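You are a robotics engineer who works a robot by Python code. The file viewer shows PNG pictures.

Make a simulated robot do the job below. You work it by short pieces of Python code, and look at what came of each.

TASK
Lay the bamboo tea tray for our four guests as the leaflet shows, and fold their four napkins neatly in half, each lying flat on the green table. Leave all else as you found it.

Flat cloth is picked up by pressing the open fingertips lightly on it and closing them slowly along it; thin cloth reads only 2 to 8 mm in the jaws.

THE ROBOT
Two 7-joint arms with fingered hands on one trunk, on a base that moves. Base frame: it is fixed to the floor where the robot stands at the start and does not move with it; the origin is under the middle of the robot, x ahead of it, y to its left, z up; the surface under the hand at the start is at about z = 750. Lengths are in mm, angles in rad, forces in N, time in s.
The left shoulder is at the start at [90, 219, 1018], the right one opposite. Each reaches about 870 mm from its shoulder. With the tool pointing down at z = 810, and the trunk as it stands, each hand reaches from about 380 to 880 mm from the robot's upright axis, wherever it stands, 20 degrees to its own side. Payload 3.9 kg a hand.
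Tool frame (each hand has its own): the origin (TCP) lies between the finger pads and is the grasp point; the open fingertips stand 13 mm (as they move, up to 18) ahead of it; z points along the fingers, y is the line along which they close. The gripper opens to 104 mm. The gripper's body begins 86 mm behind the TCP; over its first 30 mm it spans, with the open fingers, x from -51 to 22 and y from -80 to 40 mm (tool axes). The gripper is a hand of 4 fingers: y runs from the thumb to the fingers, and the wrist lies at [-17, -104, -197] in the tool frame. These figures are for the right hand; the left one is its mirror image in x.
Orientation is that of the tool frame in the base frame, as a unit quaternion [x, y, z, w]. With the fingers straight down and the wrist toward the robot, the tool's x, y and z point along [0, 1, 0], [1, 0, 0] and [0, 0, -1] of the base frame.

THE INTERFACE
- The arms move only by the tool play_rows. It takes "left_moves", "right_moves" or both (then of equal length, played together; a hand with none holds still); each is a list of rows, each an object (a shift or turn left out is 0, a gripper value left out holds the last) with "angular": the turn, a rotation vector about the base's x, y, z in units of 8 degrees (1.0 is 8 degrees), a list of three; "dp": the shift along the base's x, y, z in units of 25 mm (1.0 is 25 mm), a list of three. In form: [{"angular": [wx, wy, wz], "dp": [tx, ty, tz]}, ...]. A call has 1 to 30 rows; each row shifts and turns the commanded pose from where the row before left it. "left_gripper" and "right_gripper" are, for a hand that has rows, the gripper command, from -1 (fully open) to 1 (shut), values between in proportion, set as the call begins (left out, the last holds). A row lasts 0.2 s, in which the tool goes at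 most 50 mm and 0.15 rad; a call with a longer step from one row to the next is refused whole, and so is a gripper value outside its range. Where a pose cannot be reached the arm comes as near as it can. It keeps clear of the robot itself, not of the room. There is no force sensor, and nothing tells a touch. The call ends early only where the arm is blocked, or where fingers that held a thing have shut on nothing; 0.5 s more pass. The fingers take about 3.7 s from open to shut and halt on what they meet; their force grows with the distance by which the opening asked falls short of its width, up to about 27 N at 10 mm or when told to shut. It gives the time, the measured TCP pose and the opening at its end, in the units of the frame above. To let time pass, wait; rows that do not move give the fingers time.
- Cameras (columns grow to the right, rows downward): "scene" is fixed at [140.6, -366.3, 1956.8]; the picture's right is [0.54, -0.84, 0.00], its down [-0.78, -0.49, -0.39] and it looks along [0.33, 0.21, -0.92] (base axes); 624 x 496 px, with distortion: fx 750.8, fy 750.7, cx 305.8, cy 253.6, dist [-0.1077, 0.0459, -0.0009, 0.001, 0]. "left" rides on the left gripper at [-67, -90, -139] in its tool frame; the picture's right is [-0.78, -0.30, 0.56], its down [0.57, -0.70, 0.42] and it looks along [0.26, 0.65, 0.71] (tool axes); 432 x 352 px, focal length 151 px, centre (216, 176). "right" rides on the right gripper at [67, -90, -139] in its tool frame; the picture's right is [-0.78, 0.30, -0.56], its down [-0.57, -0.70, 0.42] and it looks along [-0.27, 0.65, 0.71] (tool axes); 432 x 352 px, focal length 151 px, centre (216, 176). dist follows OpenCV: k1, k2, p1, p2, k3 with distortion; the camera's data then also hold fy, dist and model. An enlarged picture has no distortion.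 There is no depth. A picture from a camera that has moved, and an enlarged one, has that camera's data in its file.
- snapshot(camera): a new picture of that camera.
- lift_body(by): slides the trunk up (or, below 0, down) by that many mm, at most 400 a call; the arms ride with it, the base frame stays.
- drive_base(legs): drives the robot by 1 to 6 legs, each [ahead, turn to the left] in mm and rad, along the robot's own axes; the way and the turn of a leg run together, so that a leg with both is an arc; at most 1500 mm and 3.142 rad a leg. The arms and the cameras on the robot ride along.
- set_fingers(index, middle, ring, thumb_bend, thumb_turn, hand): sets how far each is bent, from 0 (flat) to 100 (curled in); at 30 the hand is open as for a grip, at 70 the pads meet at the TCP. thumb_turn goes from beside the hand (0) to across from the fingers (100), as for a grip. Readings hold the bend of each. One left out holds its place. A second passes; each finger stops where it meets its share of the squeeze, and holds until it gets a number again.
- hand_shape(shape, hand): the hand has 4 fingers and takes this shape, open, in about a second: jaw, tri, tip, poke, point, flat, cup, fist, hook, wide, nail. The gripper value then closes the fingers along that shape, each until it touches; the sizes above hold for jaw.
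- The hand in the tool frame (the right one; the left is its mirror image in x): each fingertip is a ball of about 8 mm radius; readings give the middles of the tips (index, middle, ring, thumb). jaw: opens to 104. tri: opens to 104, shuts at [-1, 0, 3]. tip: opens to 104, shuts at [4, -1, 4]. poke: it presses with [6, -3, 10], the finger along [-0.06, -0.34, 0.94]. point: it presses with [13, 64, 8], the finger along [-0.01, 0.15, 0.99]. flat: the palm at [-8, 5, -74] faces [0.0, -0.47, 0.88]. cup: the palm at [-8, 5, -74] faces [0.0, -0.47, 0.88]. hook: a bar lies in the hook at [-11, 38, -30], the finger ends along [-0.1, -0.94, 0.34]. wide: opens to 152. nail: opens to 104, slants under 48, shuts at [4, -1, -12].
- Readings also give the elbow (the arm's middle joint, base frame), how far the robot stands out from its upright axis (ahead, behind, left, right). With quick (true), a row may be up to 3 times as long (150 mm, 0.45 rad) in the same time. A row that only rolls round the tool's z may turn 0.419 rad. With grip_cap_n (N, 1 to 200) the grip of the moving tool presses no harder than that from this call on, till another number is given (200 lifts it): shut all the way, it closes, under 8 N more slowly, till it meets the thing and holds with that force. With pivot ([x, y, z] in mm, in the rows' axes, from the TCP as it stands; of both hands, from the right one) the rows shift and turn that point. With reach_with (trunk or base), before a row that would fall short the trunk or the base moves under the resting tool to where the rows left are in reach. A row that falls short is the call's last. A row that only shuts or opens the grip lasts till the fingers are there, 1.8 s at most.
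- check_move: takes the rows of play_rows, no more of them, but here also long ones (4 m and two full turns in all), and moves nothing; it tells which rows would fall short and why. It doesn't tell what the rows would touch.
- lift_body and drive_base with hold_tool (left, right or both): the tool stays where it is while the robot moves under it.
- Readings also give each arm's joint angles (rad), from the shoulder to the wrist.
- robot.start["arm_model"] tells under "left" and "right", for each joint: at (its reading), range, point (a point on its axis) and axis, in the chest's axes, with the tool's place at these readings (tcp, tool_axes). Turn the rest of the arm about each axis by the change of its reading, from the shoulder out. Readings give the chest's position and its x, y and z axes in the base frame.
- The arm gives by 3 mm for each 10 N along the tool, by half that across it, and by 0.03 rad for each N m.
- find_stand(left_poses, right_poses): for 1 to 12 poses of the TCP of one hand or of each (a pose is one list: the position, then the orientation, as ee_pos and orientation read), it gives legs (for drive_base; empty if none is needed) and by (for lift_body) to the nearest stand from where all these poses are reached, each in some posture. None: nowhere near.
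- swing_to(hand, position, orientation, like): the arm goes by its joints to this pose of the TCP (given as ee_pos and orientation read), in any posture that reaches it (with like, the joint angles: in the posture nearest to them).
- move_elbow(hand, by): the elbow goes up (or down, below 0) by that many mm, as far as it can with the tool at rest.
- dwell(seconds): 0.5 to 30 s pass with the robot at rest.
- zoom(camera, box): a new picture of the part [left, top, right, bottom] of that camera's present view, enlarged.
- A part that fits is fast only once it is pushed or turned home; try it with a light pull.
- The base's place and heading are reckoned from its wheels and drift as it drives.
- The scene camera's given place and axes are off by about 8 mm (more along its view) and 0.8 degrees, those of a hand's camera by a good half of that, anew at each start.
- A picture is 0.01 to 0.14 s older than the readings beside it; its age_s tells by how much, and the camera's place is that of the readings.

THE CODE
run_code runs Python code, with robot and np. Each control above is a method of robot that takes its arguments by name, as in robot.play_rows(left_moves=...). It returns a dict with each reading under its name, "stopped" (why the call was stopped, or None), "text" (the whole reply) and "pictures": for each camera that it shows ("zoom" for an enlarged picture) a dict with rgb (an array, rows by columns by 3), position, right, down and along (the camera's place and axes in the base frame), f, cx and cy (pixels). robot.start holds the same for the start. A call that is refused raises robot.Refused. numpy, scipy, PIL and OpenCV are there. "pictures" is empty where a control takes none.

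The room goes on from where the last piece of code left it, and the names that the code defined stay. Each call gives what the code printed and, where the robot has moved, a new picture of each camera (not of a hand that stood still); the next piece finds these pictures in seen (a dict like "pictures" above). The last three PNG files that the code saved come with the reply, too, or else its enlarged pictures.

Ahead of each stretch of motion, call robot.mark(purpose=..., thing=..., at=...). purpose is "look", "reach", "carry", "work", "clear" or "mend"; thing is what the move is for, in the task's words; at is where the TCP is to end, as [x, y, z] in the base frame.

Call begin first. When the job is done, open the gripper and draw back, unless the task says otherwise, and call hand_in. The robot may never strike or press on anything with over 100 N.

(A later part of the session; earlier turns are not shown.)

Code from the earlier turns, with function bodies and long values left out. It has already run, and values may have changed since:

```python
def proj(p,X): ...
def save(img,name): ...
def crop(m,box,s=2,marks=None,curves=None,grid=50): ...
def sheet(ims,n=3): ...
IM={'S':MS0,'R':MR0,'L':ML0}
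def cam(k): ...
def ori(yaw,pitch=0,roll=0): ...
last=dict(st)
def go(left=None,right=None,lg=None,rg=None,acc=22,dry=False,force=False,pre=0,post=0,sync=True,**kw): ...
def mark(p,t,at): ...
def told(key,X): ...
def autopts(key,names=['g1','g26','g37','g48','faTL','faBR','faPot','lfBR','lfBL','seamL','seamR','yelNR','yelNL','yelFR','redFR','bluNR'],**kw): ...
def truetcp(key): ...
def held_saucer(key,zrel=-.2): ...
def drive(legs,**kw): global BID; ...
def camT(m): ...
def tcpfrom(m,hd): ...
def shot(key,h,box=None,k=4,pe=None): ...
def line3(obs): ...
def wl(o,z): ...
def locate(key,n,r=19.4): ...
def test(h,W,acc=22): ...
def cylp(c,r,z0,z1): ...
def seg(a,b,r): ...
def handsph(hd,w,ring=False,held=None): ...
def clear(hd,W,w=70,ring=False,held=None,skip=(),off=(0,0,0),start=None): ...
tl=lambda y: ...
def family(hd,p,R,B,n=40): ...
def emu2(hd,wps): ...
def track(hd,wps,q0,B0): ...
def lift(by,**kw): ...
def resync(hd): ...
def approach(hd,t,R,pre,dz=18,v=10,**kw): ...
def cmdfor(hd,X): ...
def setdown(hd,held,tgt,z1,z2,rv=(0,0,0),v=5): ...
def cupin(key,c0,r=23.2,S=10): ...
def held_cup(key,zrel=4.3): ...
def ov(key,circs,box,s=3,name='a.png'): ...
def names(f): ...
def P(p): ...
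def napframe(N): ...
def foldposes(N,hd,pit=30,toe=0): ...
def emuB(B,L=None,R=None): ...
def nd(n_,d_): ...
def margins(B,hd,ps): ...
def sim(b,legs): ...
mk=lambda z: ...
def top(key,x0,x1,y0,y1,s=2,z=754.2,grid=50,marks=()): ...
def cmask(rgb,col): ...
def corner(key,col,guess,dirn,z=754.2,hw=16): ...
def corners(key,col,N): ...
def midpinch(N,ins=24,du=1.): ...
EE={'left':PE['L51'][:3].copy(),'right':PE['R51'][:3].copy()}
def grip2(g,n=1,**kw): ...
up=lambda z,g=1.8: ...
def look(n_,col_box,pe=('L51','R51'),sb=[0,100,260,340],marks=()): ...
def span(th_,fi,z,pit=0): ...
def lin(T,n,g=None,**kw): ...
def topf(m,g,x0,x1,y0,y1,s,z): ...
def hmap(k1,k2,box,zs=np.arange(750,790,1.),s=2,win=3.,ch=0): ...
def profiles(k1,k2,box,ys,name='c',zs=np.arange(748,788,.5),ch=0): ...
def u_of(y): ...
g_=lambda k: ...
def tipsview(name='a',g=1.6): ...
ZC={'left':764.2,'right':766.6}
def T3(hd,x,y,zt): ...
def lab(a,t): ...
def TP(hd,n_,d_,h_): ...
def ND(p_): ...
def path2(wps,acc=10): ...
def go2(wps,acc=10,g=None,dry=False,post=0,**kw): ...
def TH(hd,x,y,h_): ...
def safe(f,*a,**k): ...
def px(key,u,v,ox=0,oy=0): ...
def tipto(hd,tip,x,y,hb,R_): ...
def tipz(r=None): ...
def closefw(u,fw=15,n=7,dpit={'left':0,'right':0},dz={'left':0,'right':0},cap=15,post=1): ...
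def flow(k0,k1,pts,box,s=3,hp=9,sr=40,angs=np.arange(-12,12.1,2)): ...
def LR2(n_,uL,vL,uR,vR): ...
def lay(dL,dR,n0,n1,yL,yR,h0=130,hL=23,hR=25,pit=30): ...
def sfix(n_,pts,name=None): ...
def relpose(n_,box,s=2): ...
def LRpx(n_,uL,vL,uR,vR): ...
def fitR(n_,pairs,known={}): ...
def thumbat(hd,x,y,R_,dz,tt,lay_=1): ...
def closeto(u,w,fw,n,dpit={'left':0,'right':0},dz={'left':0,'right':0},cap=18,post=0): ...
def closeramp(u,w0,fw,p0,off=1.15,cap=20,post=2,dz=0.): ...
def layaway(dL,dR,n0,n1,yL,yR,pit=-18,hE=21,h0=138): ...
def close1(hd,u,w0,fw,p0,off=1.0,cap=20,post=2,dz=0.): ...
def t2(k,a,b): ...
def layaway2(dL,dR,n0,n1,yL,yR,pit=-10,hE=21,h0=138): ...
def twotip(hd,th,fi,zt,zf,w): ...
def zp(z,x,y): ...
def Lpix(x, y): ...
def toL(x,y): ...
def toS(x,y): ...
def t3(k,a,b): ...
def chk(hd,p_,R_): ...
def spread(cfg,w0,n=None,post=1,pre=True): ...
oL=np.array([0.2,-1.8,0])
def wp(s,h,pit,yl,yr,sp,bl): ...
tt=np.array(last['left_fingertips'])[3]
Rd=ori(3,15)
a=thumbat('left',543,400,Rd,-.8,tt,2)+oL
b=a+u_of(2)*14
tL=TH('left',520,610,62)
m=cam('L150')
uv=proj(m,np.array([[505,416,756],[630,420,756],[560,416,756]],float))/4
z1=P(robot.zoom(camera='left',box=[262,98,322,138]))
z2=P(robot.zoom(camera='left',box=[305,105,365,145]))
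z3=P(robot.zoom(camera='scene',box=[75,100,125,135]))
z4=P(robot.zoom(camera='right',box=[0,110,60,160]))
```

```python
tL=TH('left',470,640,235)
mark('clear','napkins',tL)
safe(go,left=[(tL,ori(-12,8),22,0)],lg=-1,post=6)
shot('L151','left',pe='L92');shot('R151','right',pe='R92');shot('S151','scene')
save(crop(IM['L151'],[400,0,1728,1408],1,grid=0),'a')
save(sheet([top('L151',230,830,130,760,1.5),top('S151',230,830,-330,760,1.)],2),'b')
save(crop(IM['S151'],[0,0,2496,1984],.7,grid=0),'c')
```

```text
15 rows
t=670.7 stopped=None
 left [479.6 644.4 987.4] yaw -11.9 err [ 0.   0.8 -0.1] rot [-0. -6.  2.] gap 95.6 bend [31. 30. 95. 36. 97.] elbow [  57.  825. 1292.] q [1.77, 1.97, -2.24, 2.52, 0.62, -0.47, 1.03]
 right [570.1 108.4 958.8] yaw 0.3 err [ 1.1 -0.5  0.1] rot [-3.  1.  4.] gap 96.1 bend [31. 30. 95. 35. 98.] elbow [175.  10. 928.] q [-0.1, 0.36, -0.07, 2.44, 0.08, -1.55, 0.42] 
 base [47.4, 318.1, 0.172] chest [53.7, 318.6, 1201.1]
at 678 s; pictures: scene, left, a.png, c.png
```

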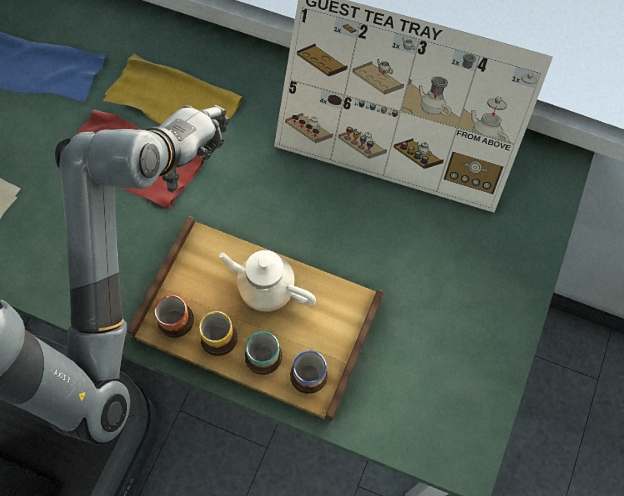

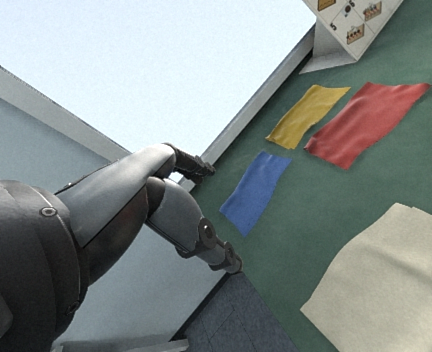

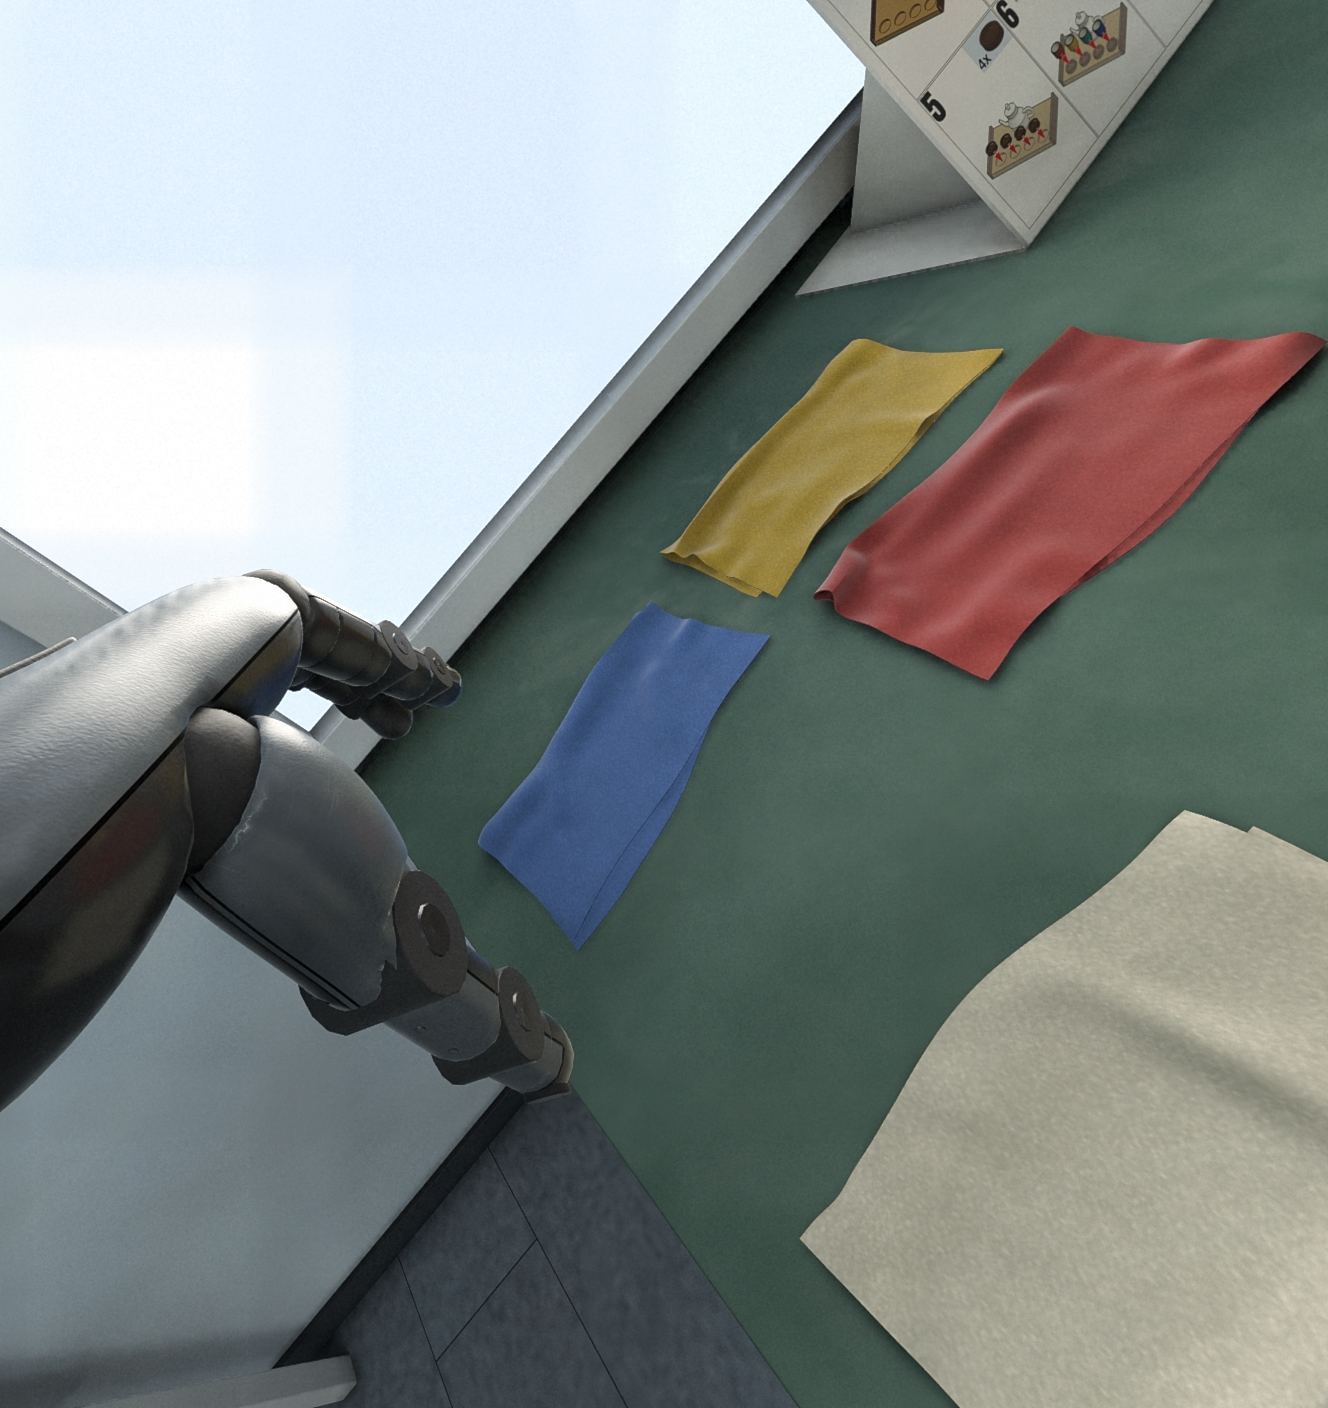

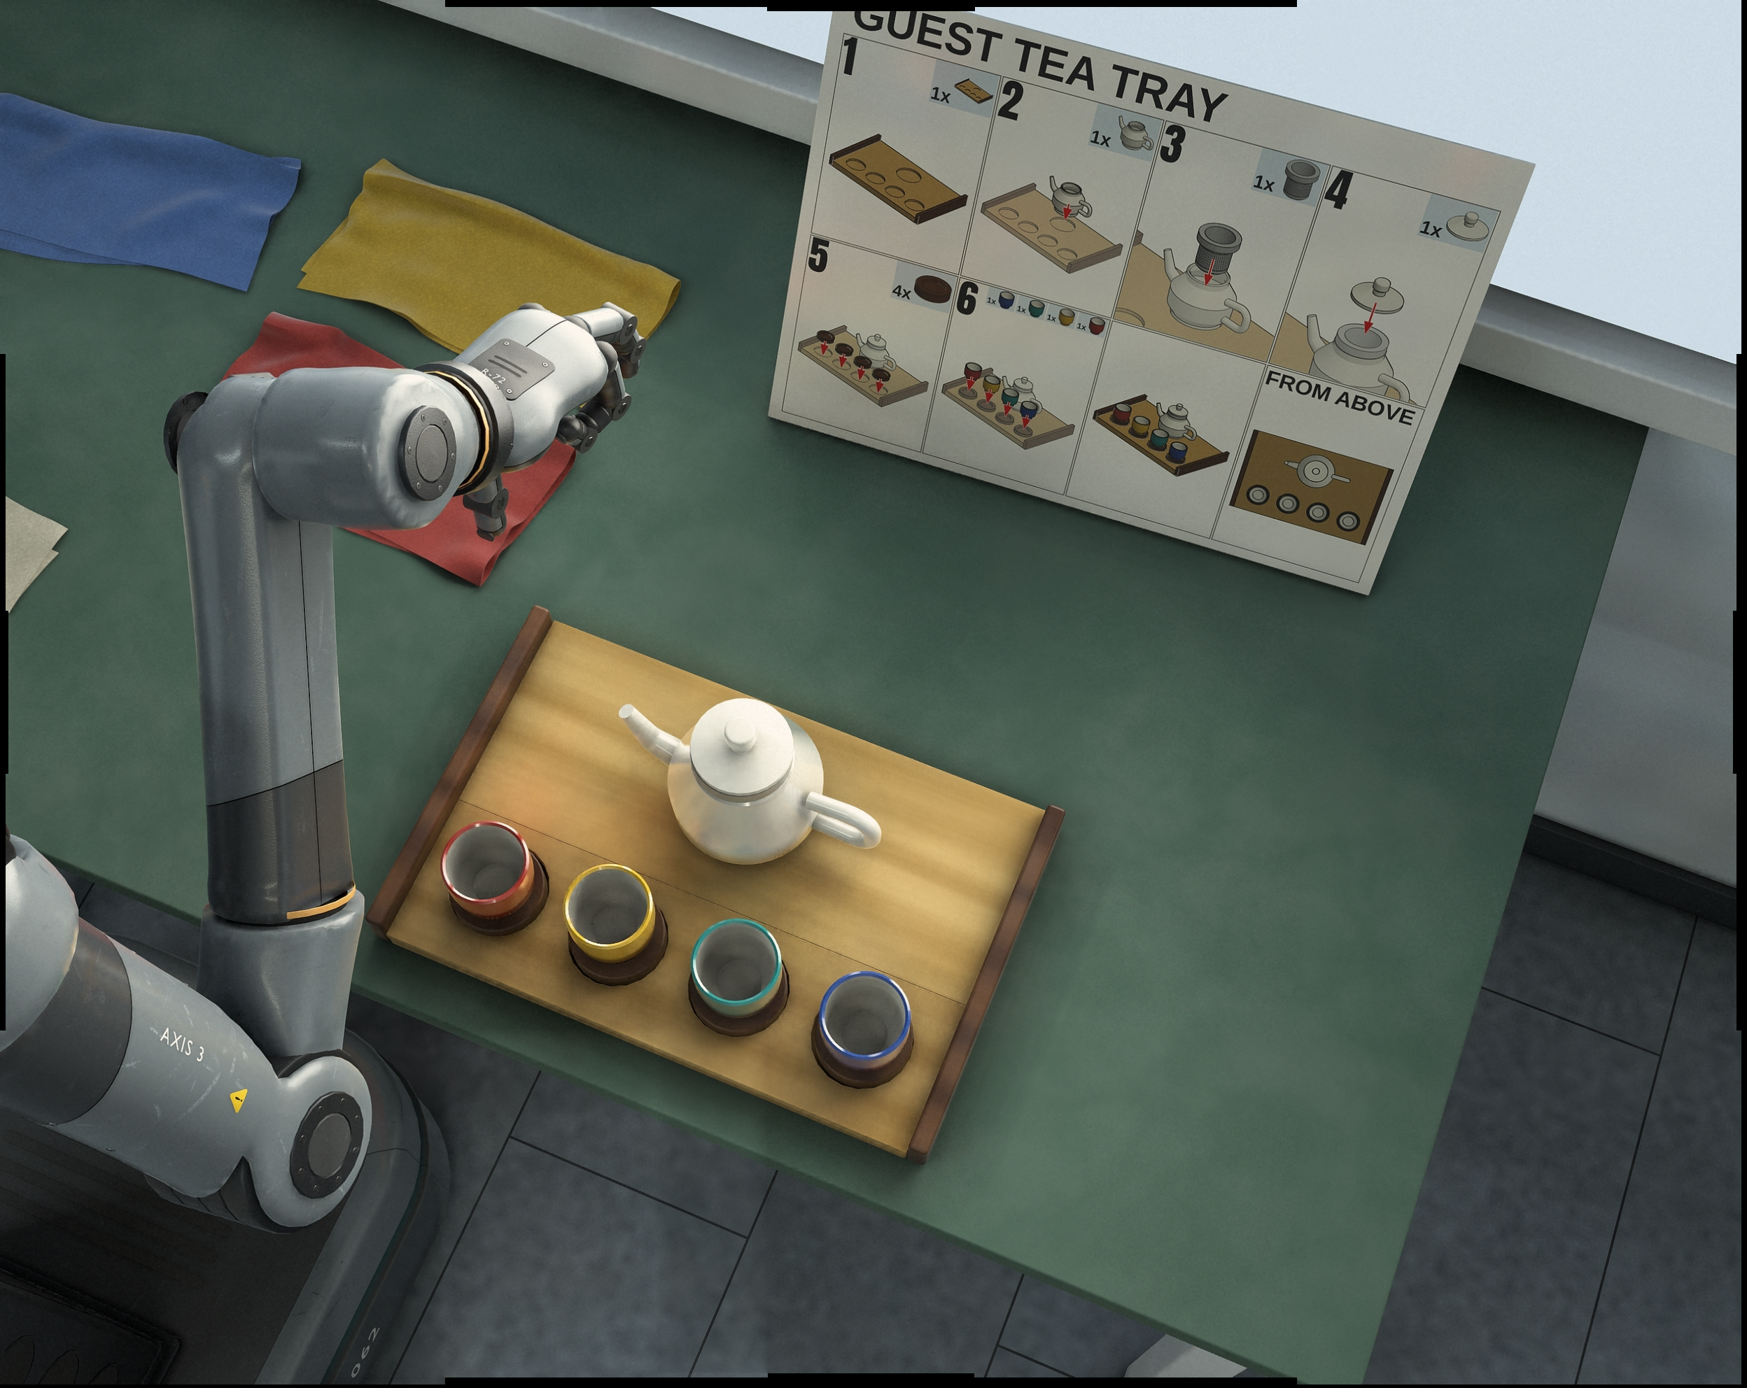

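View /workdir/runs/start0/b.png

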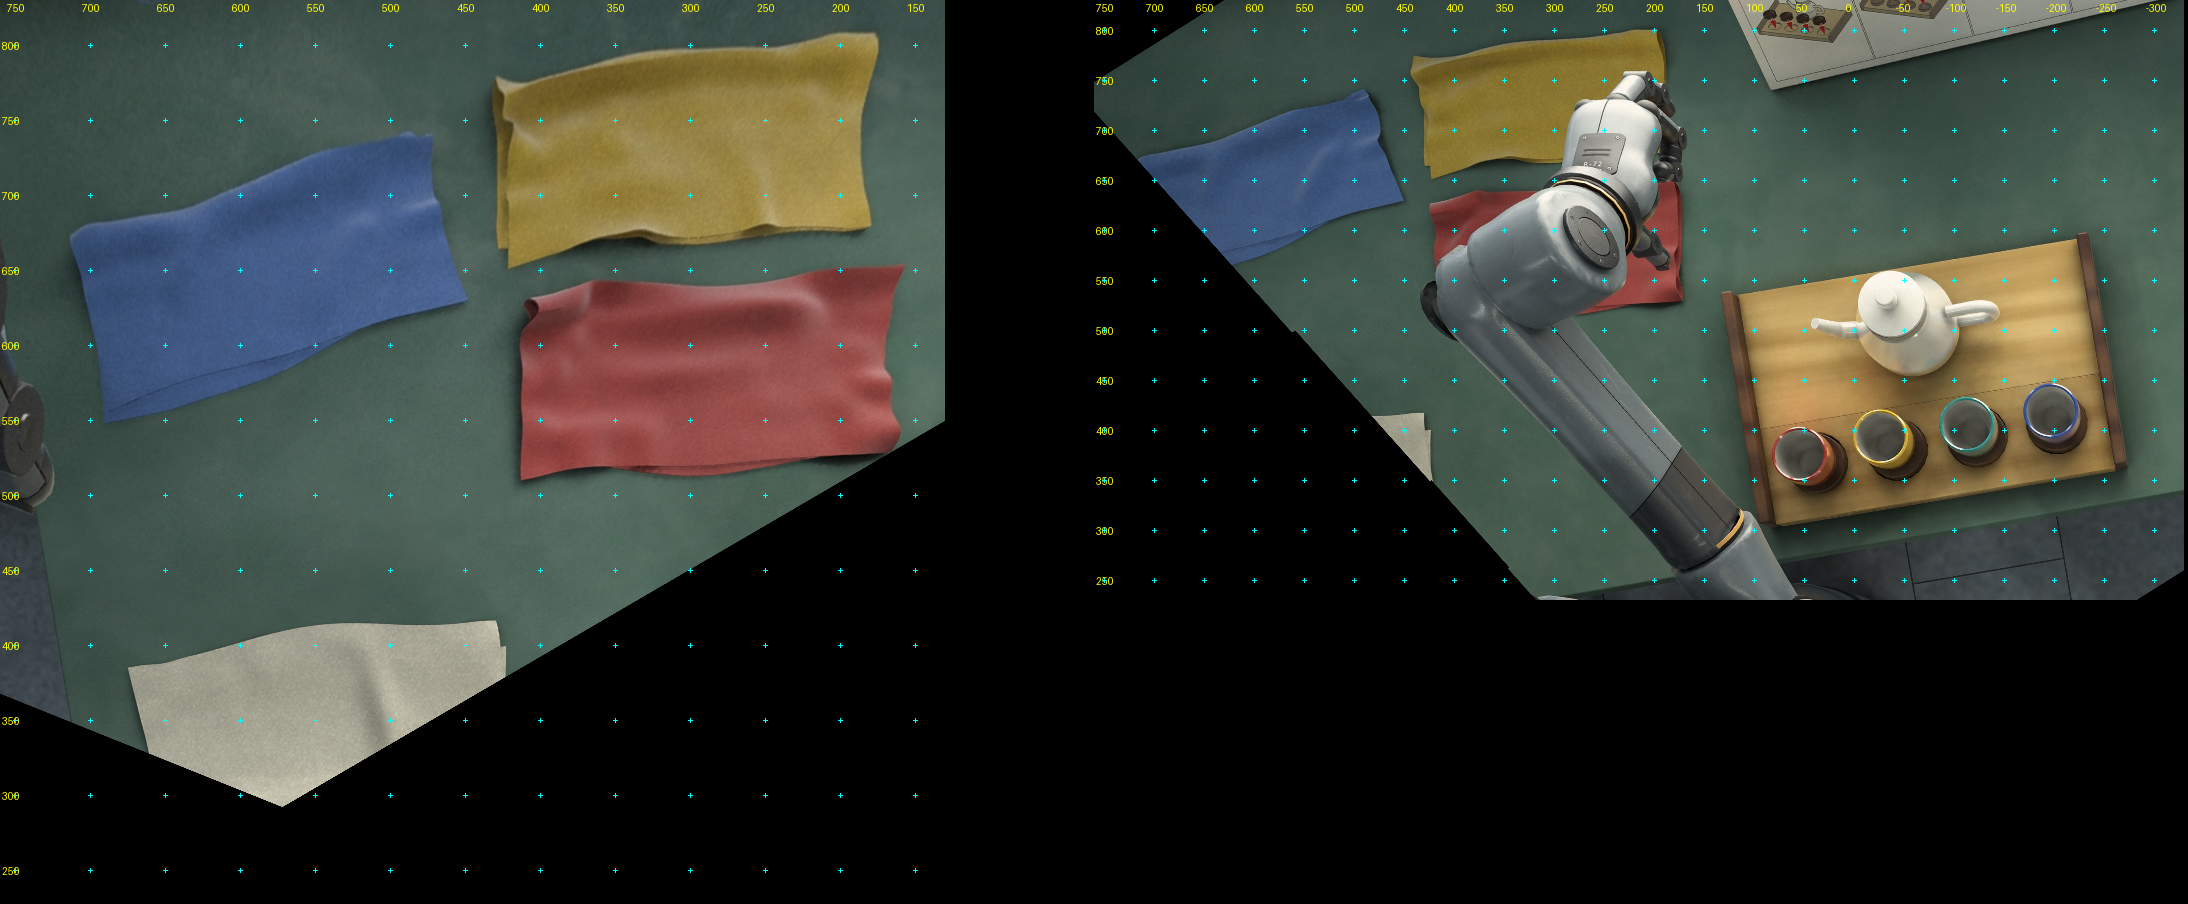

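```python
ks=[k for k in IM if k.startswith('S')]
cand=[]
for k in ks:
    try:
        m=cam(k);uv=proj(m,np.array([[310,85,787],[580,-220,787],[360,-260,787],[531,120,787]],float));H_,W_=m['rgb'].shape[:2]
        if (uv>0).all() and (uv[:,0]<W_).all() and (uv[:,1]<H_).all() and m['rgb'][int(uv[2,1]),int(uv[2,0])].sum()>0: cand.append(k)
    except Exception as e: pass
print(cand)
z1=P(robot.zoom(camera='scene',box=[120,205,395,430]))
z2=P(robot.zoom(camera='right',box=[175,270,295,352]))
save(sheet([up(z1,1.1),up(z2,1.1)],2),'a')
if len(cand)>1: save(sheet([top(k,280,620,-300,150,1.8,z=824) for k in (cand[-2],'S151')],2),'c')
```

```text
['S', 'S51', 'S151']
at 681 s; pictures: a.png, c.png
```

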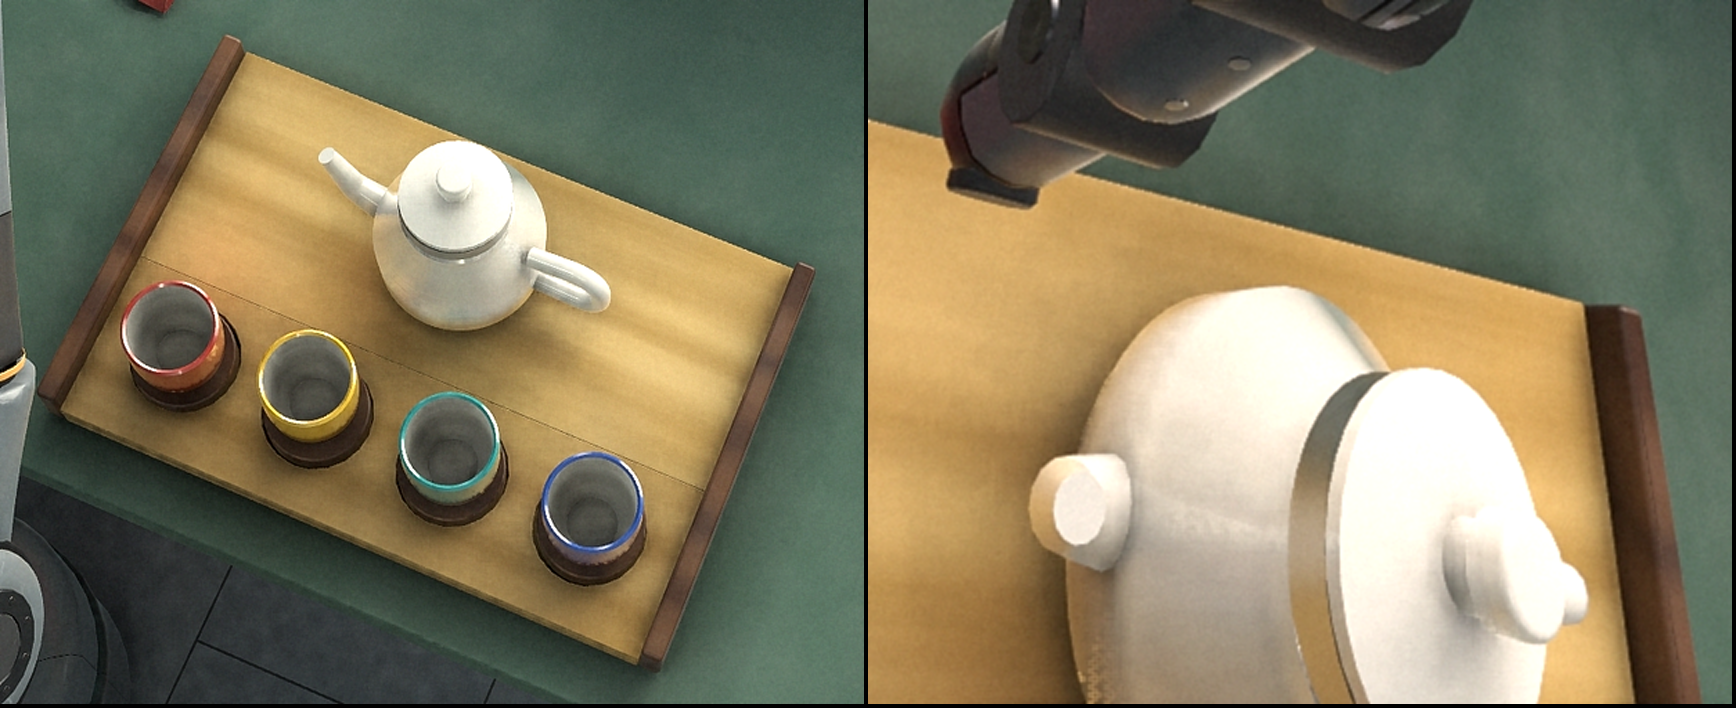

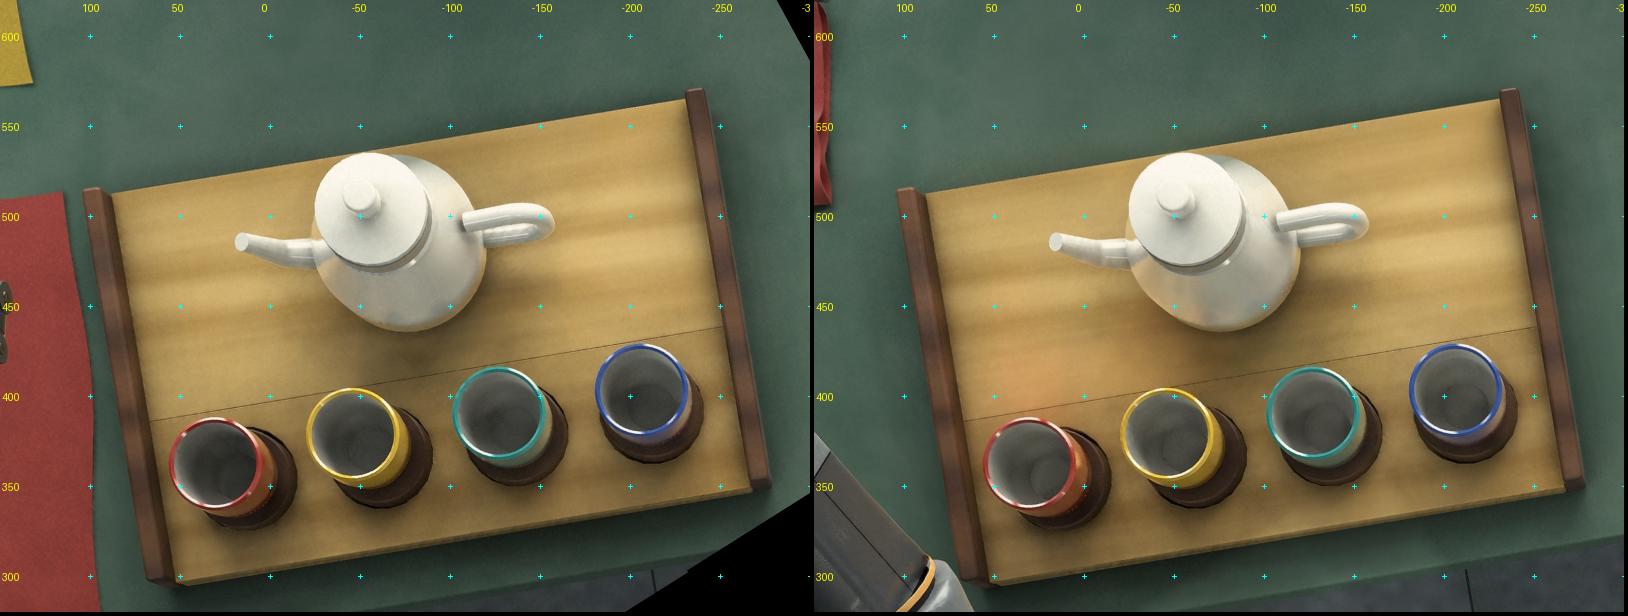

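Request:
hand_in()

```text
Handed in.
```

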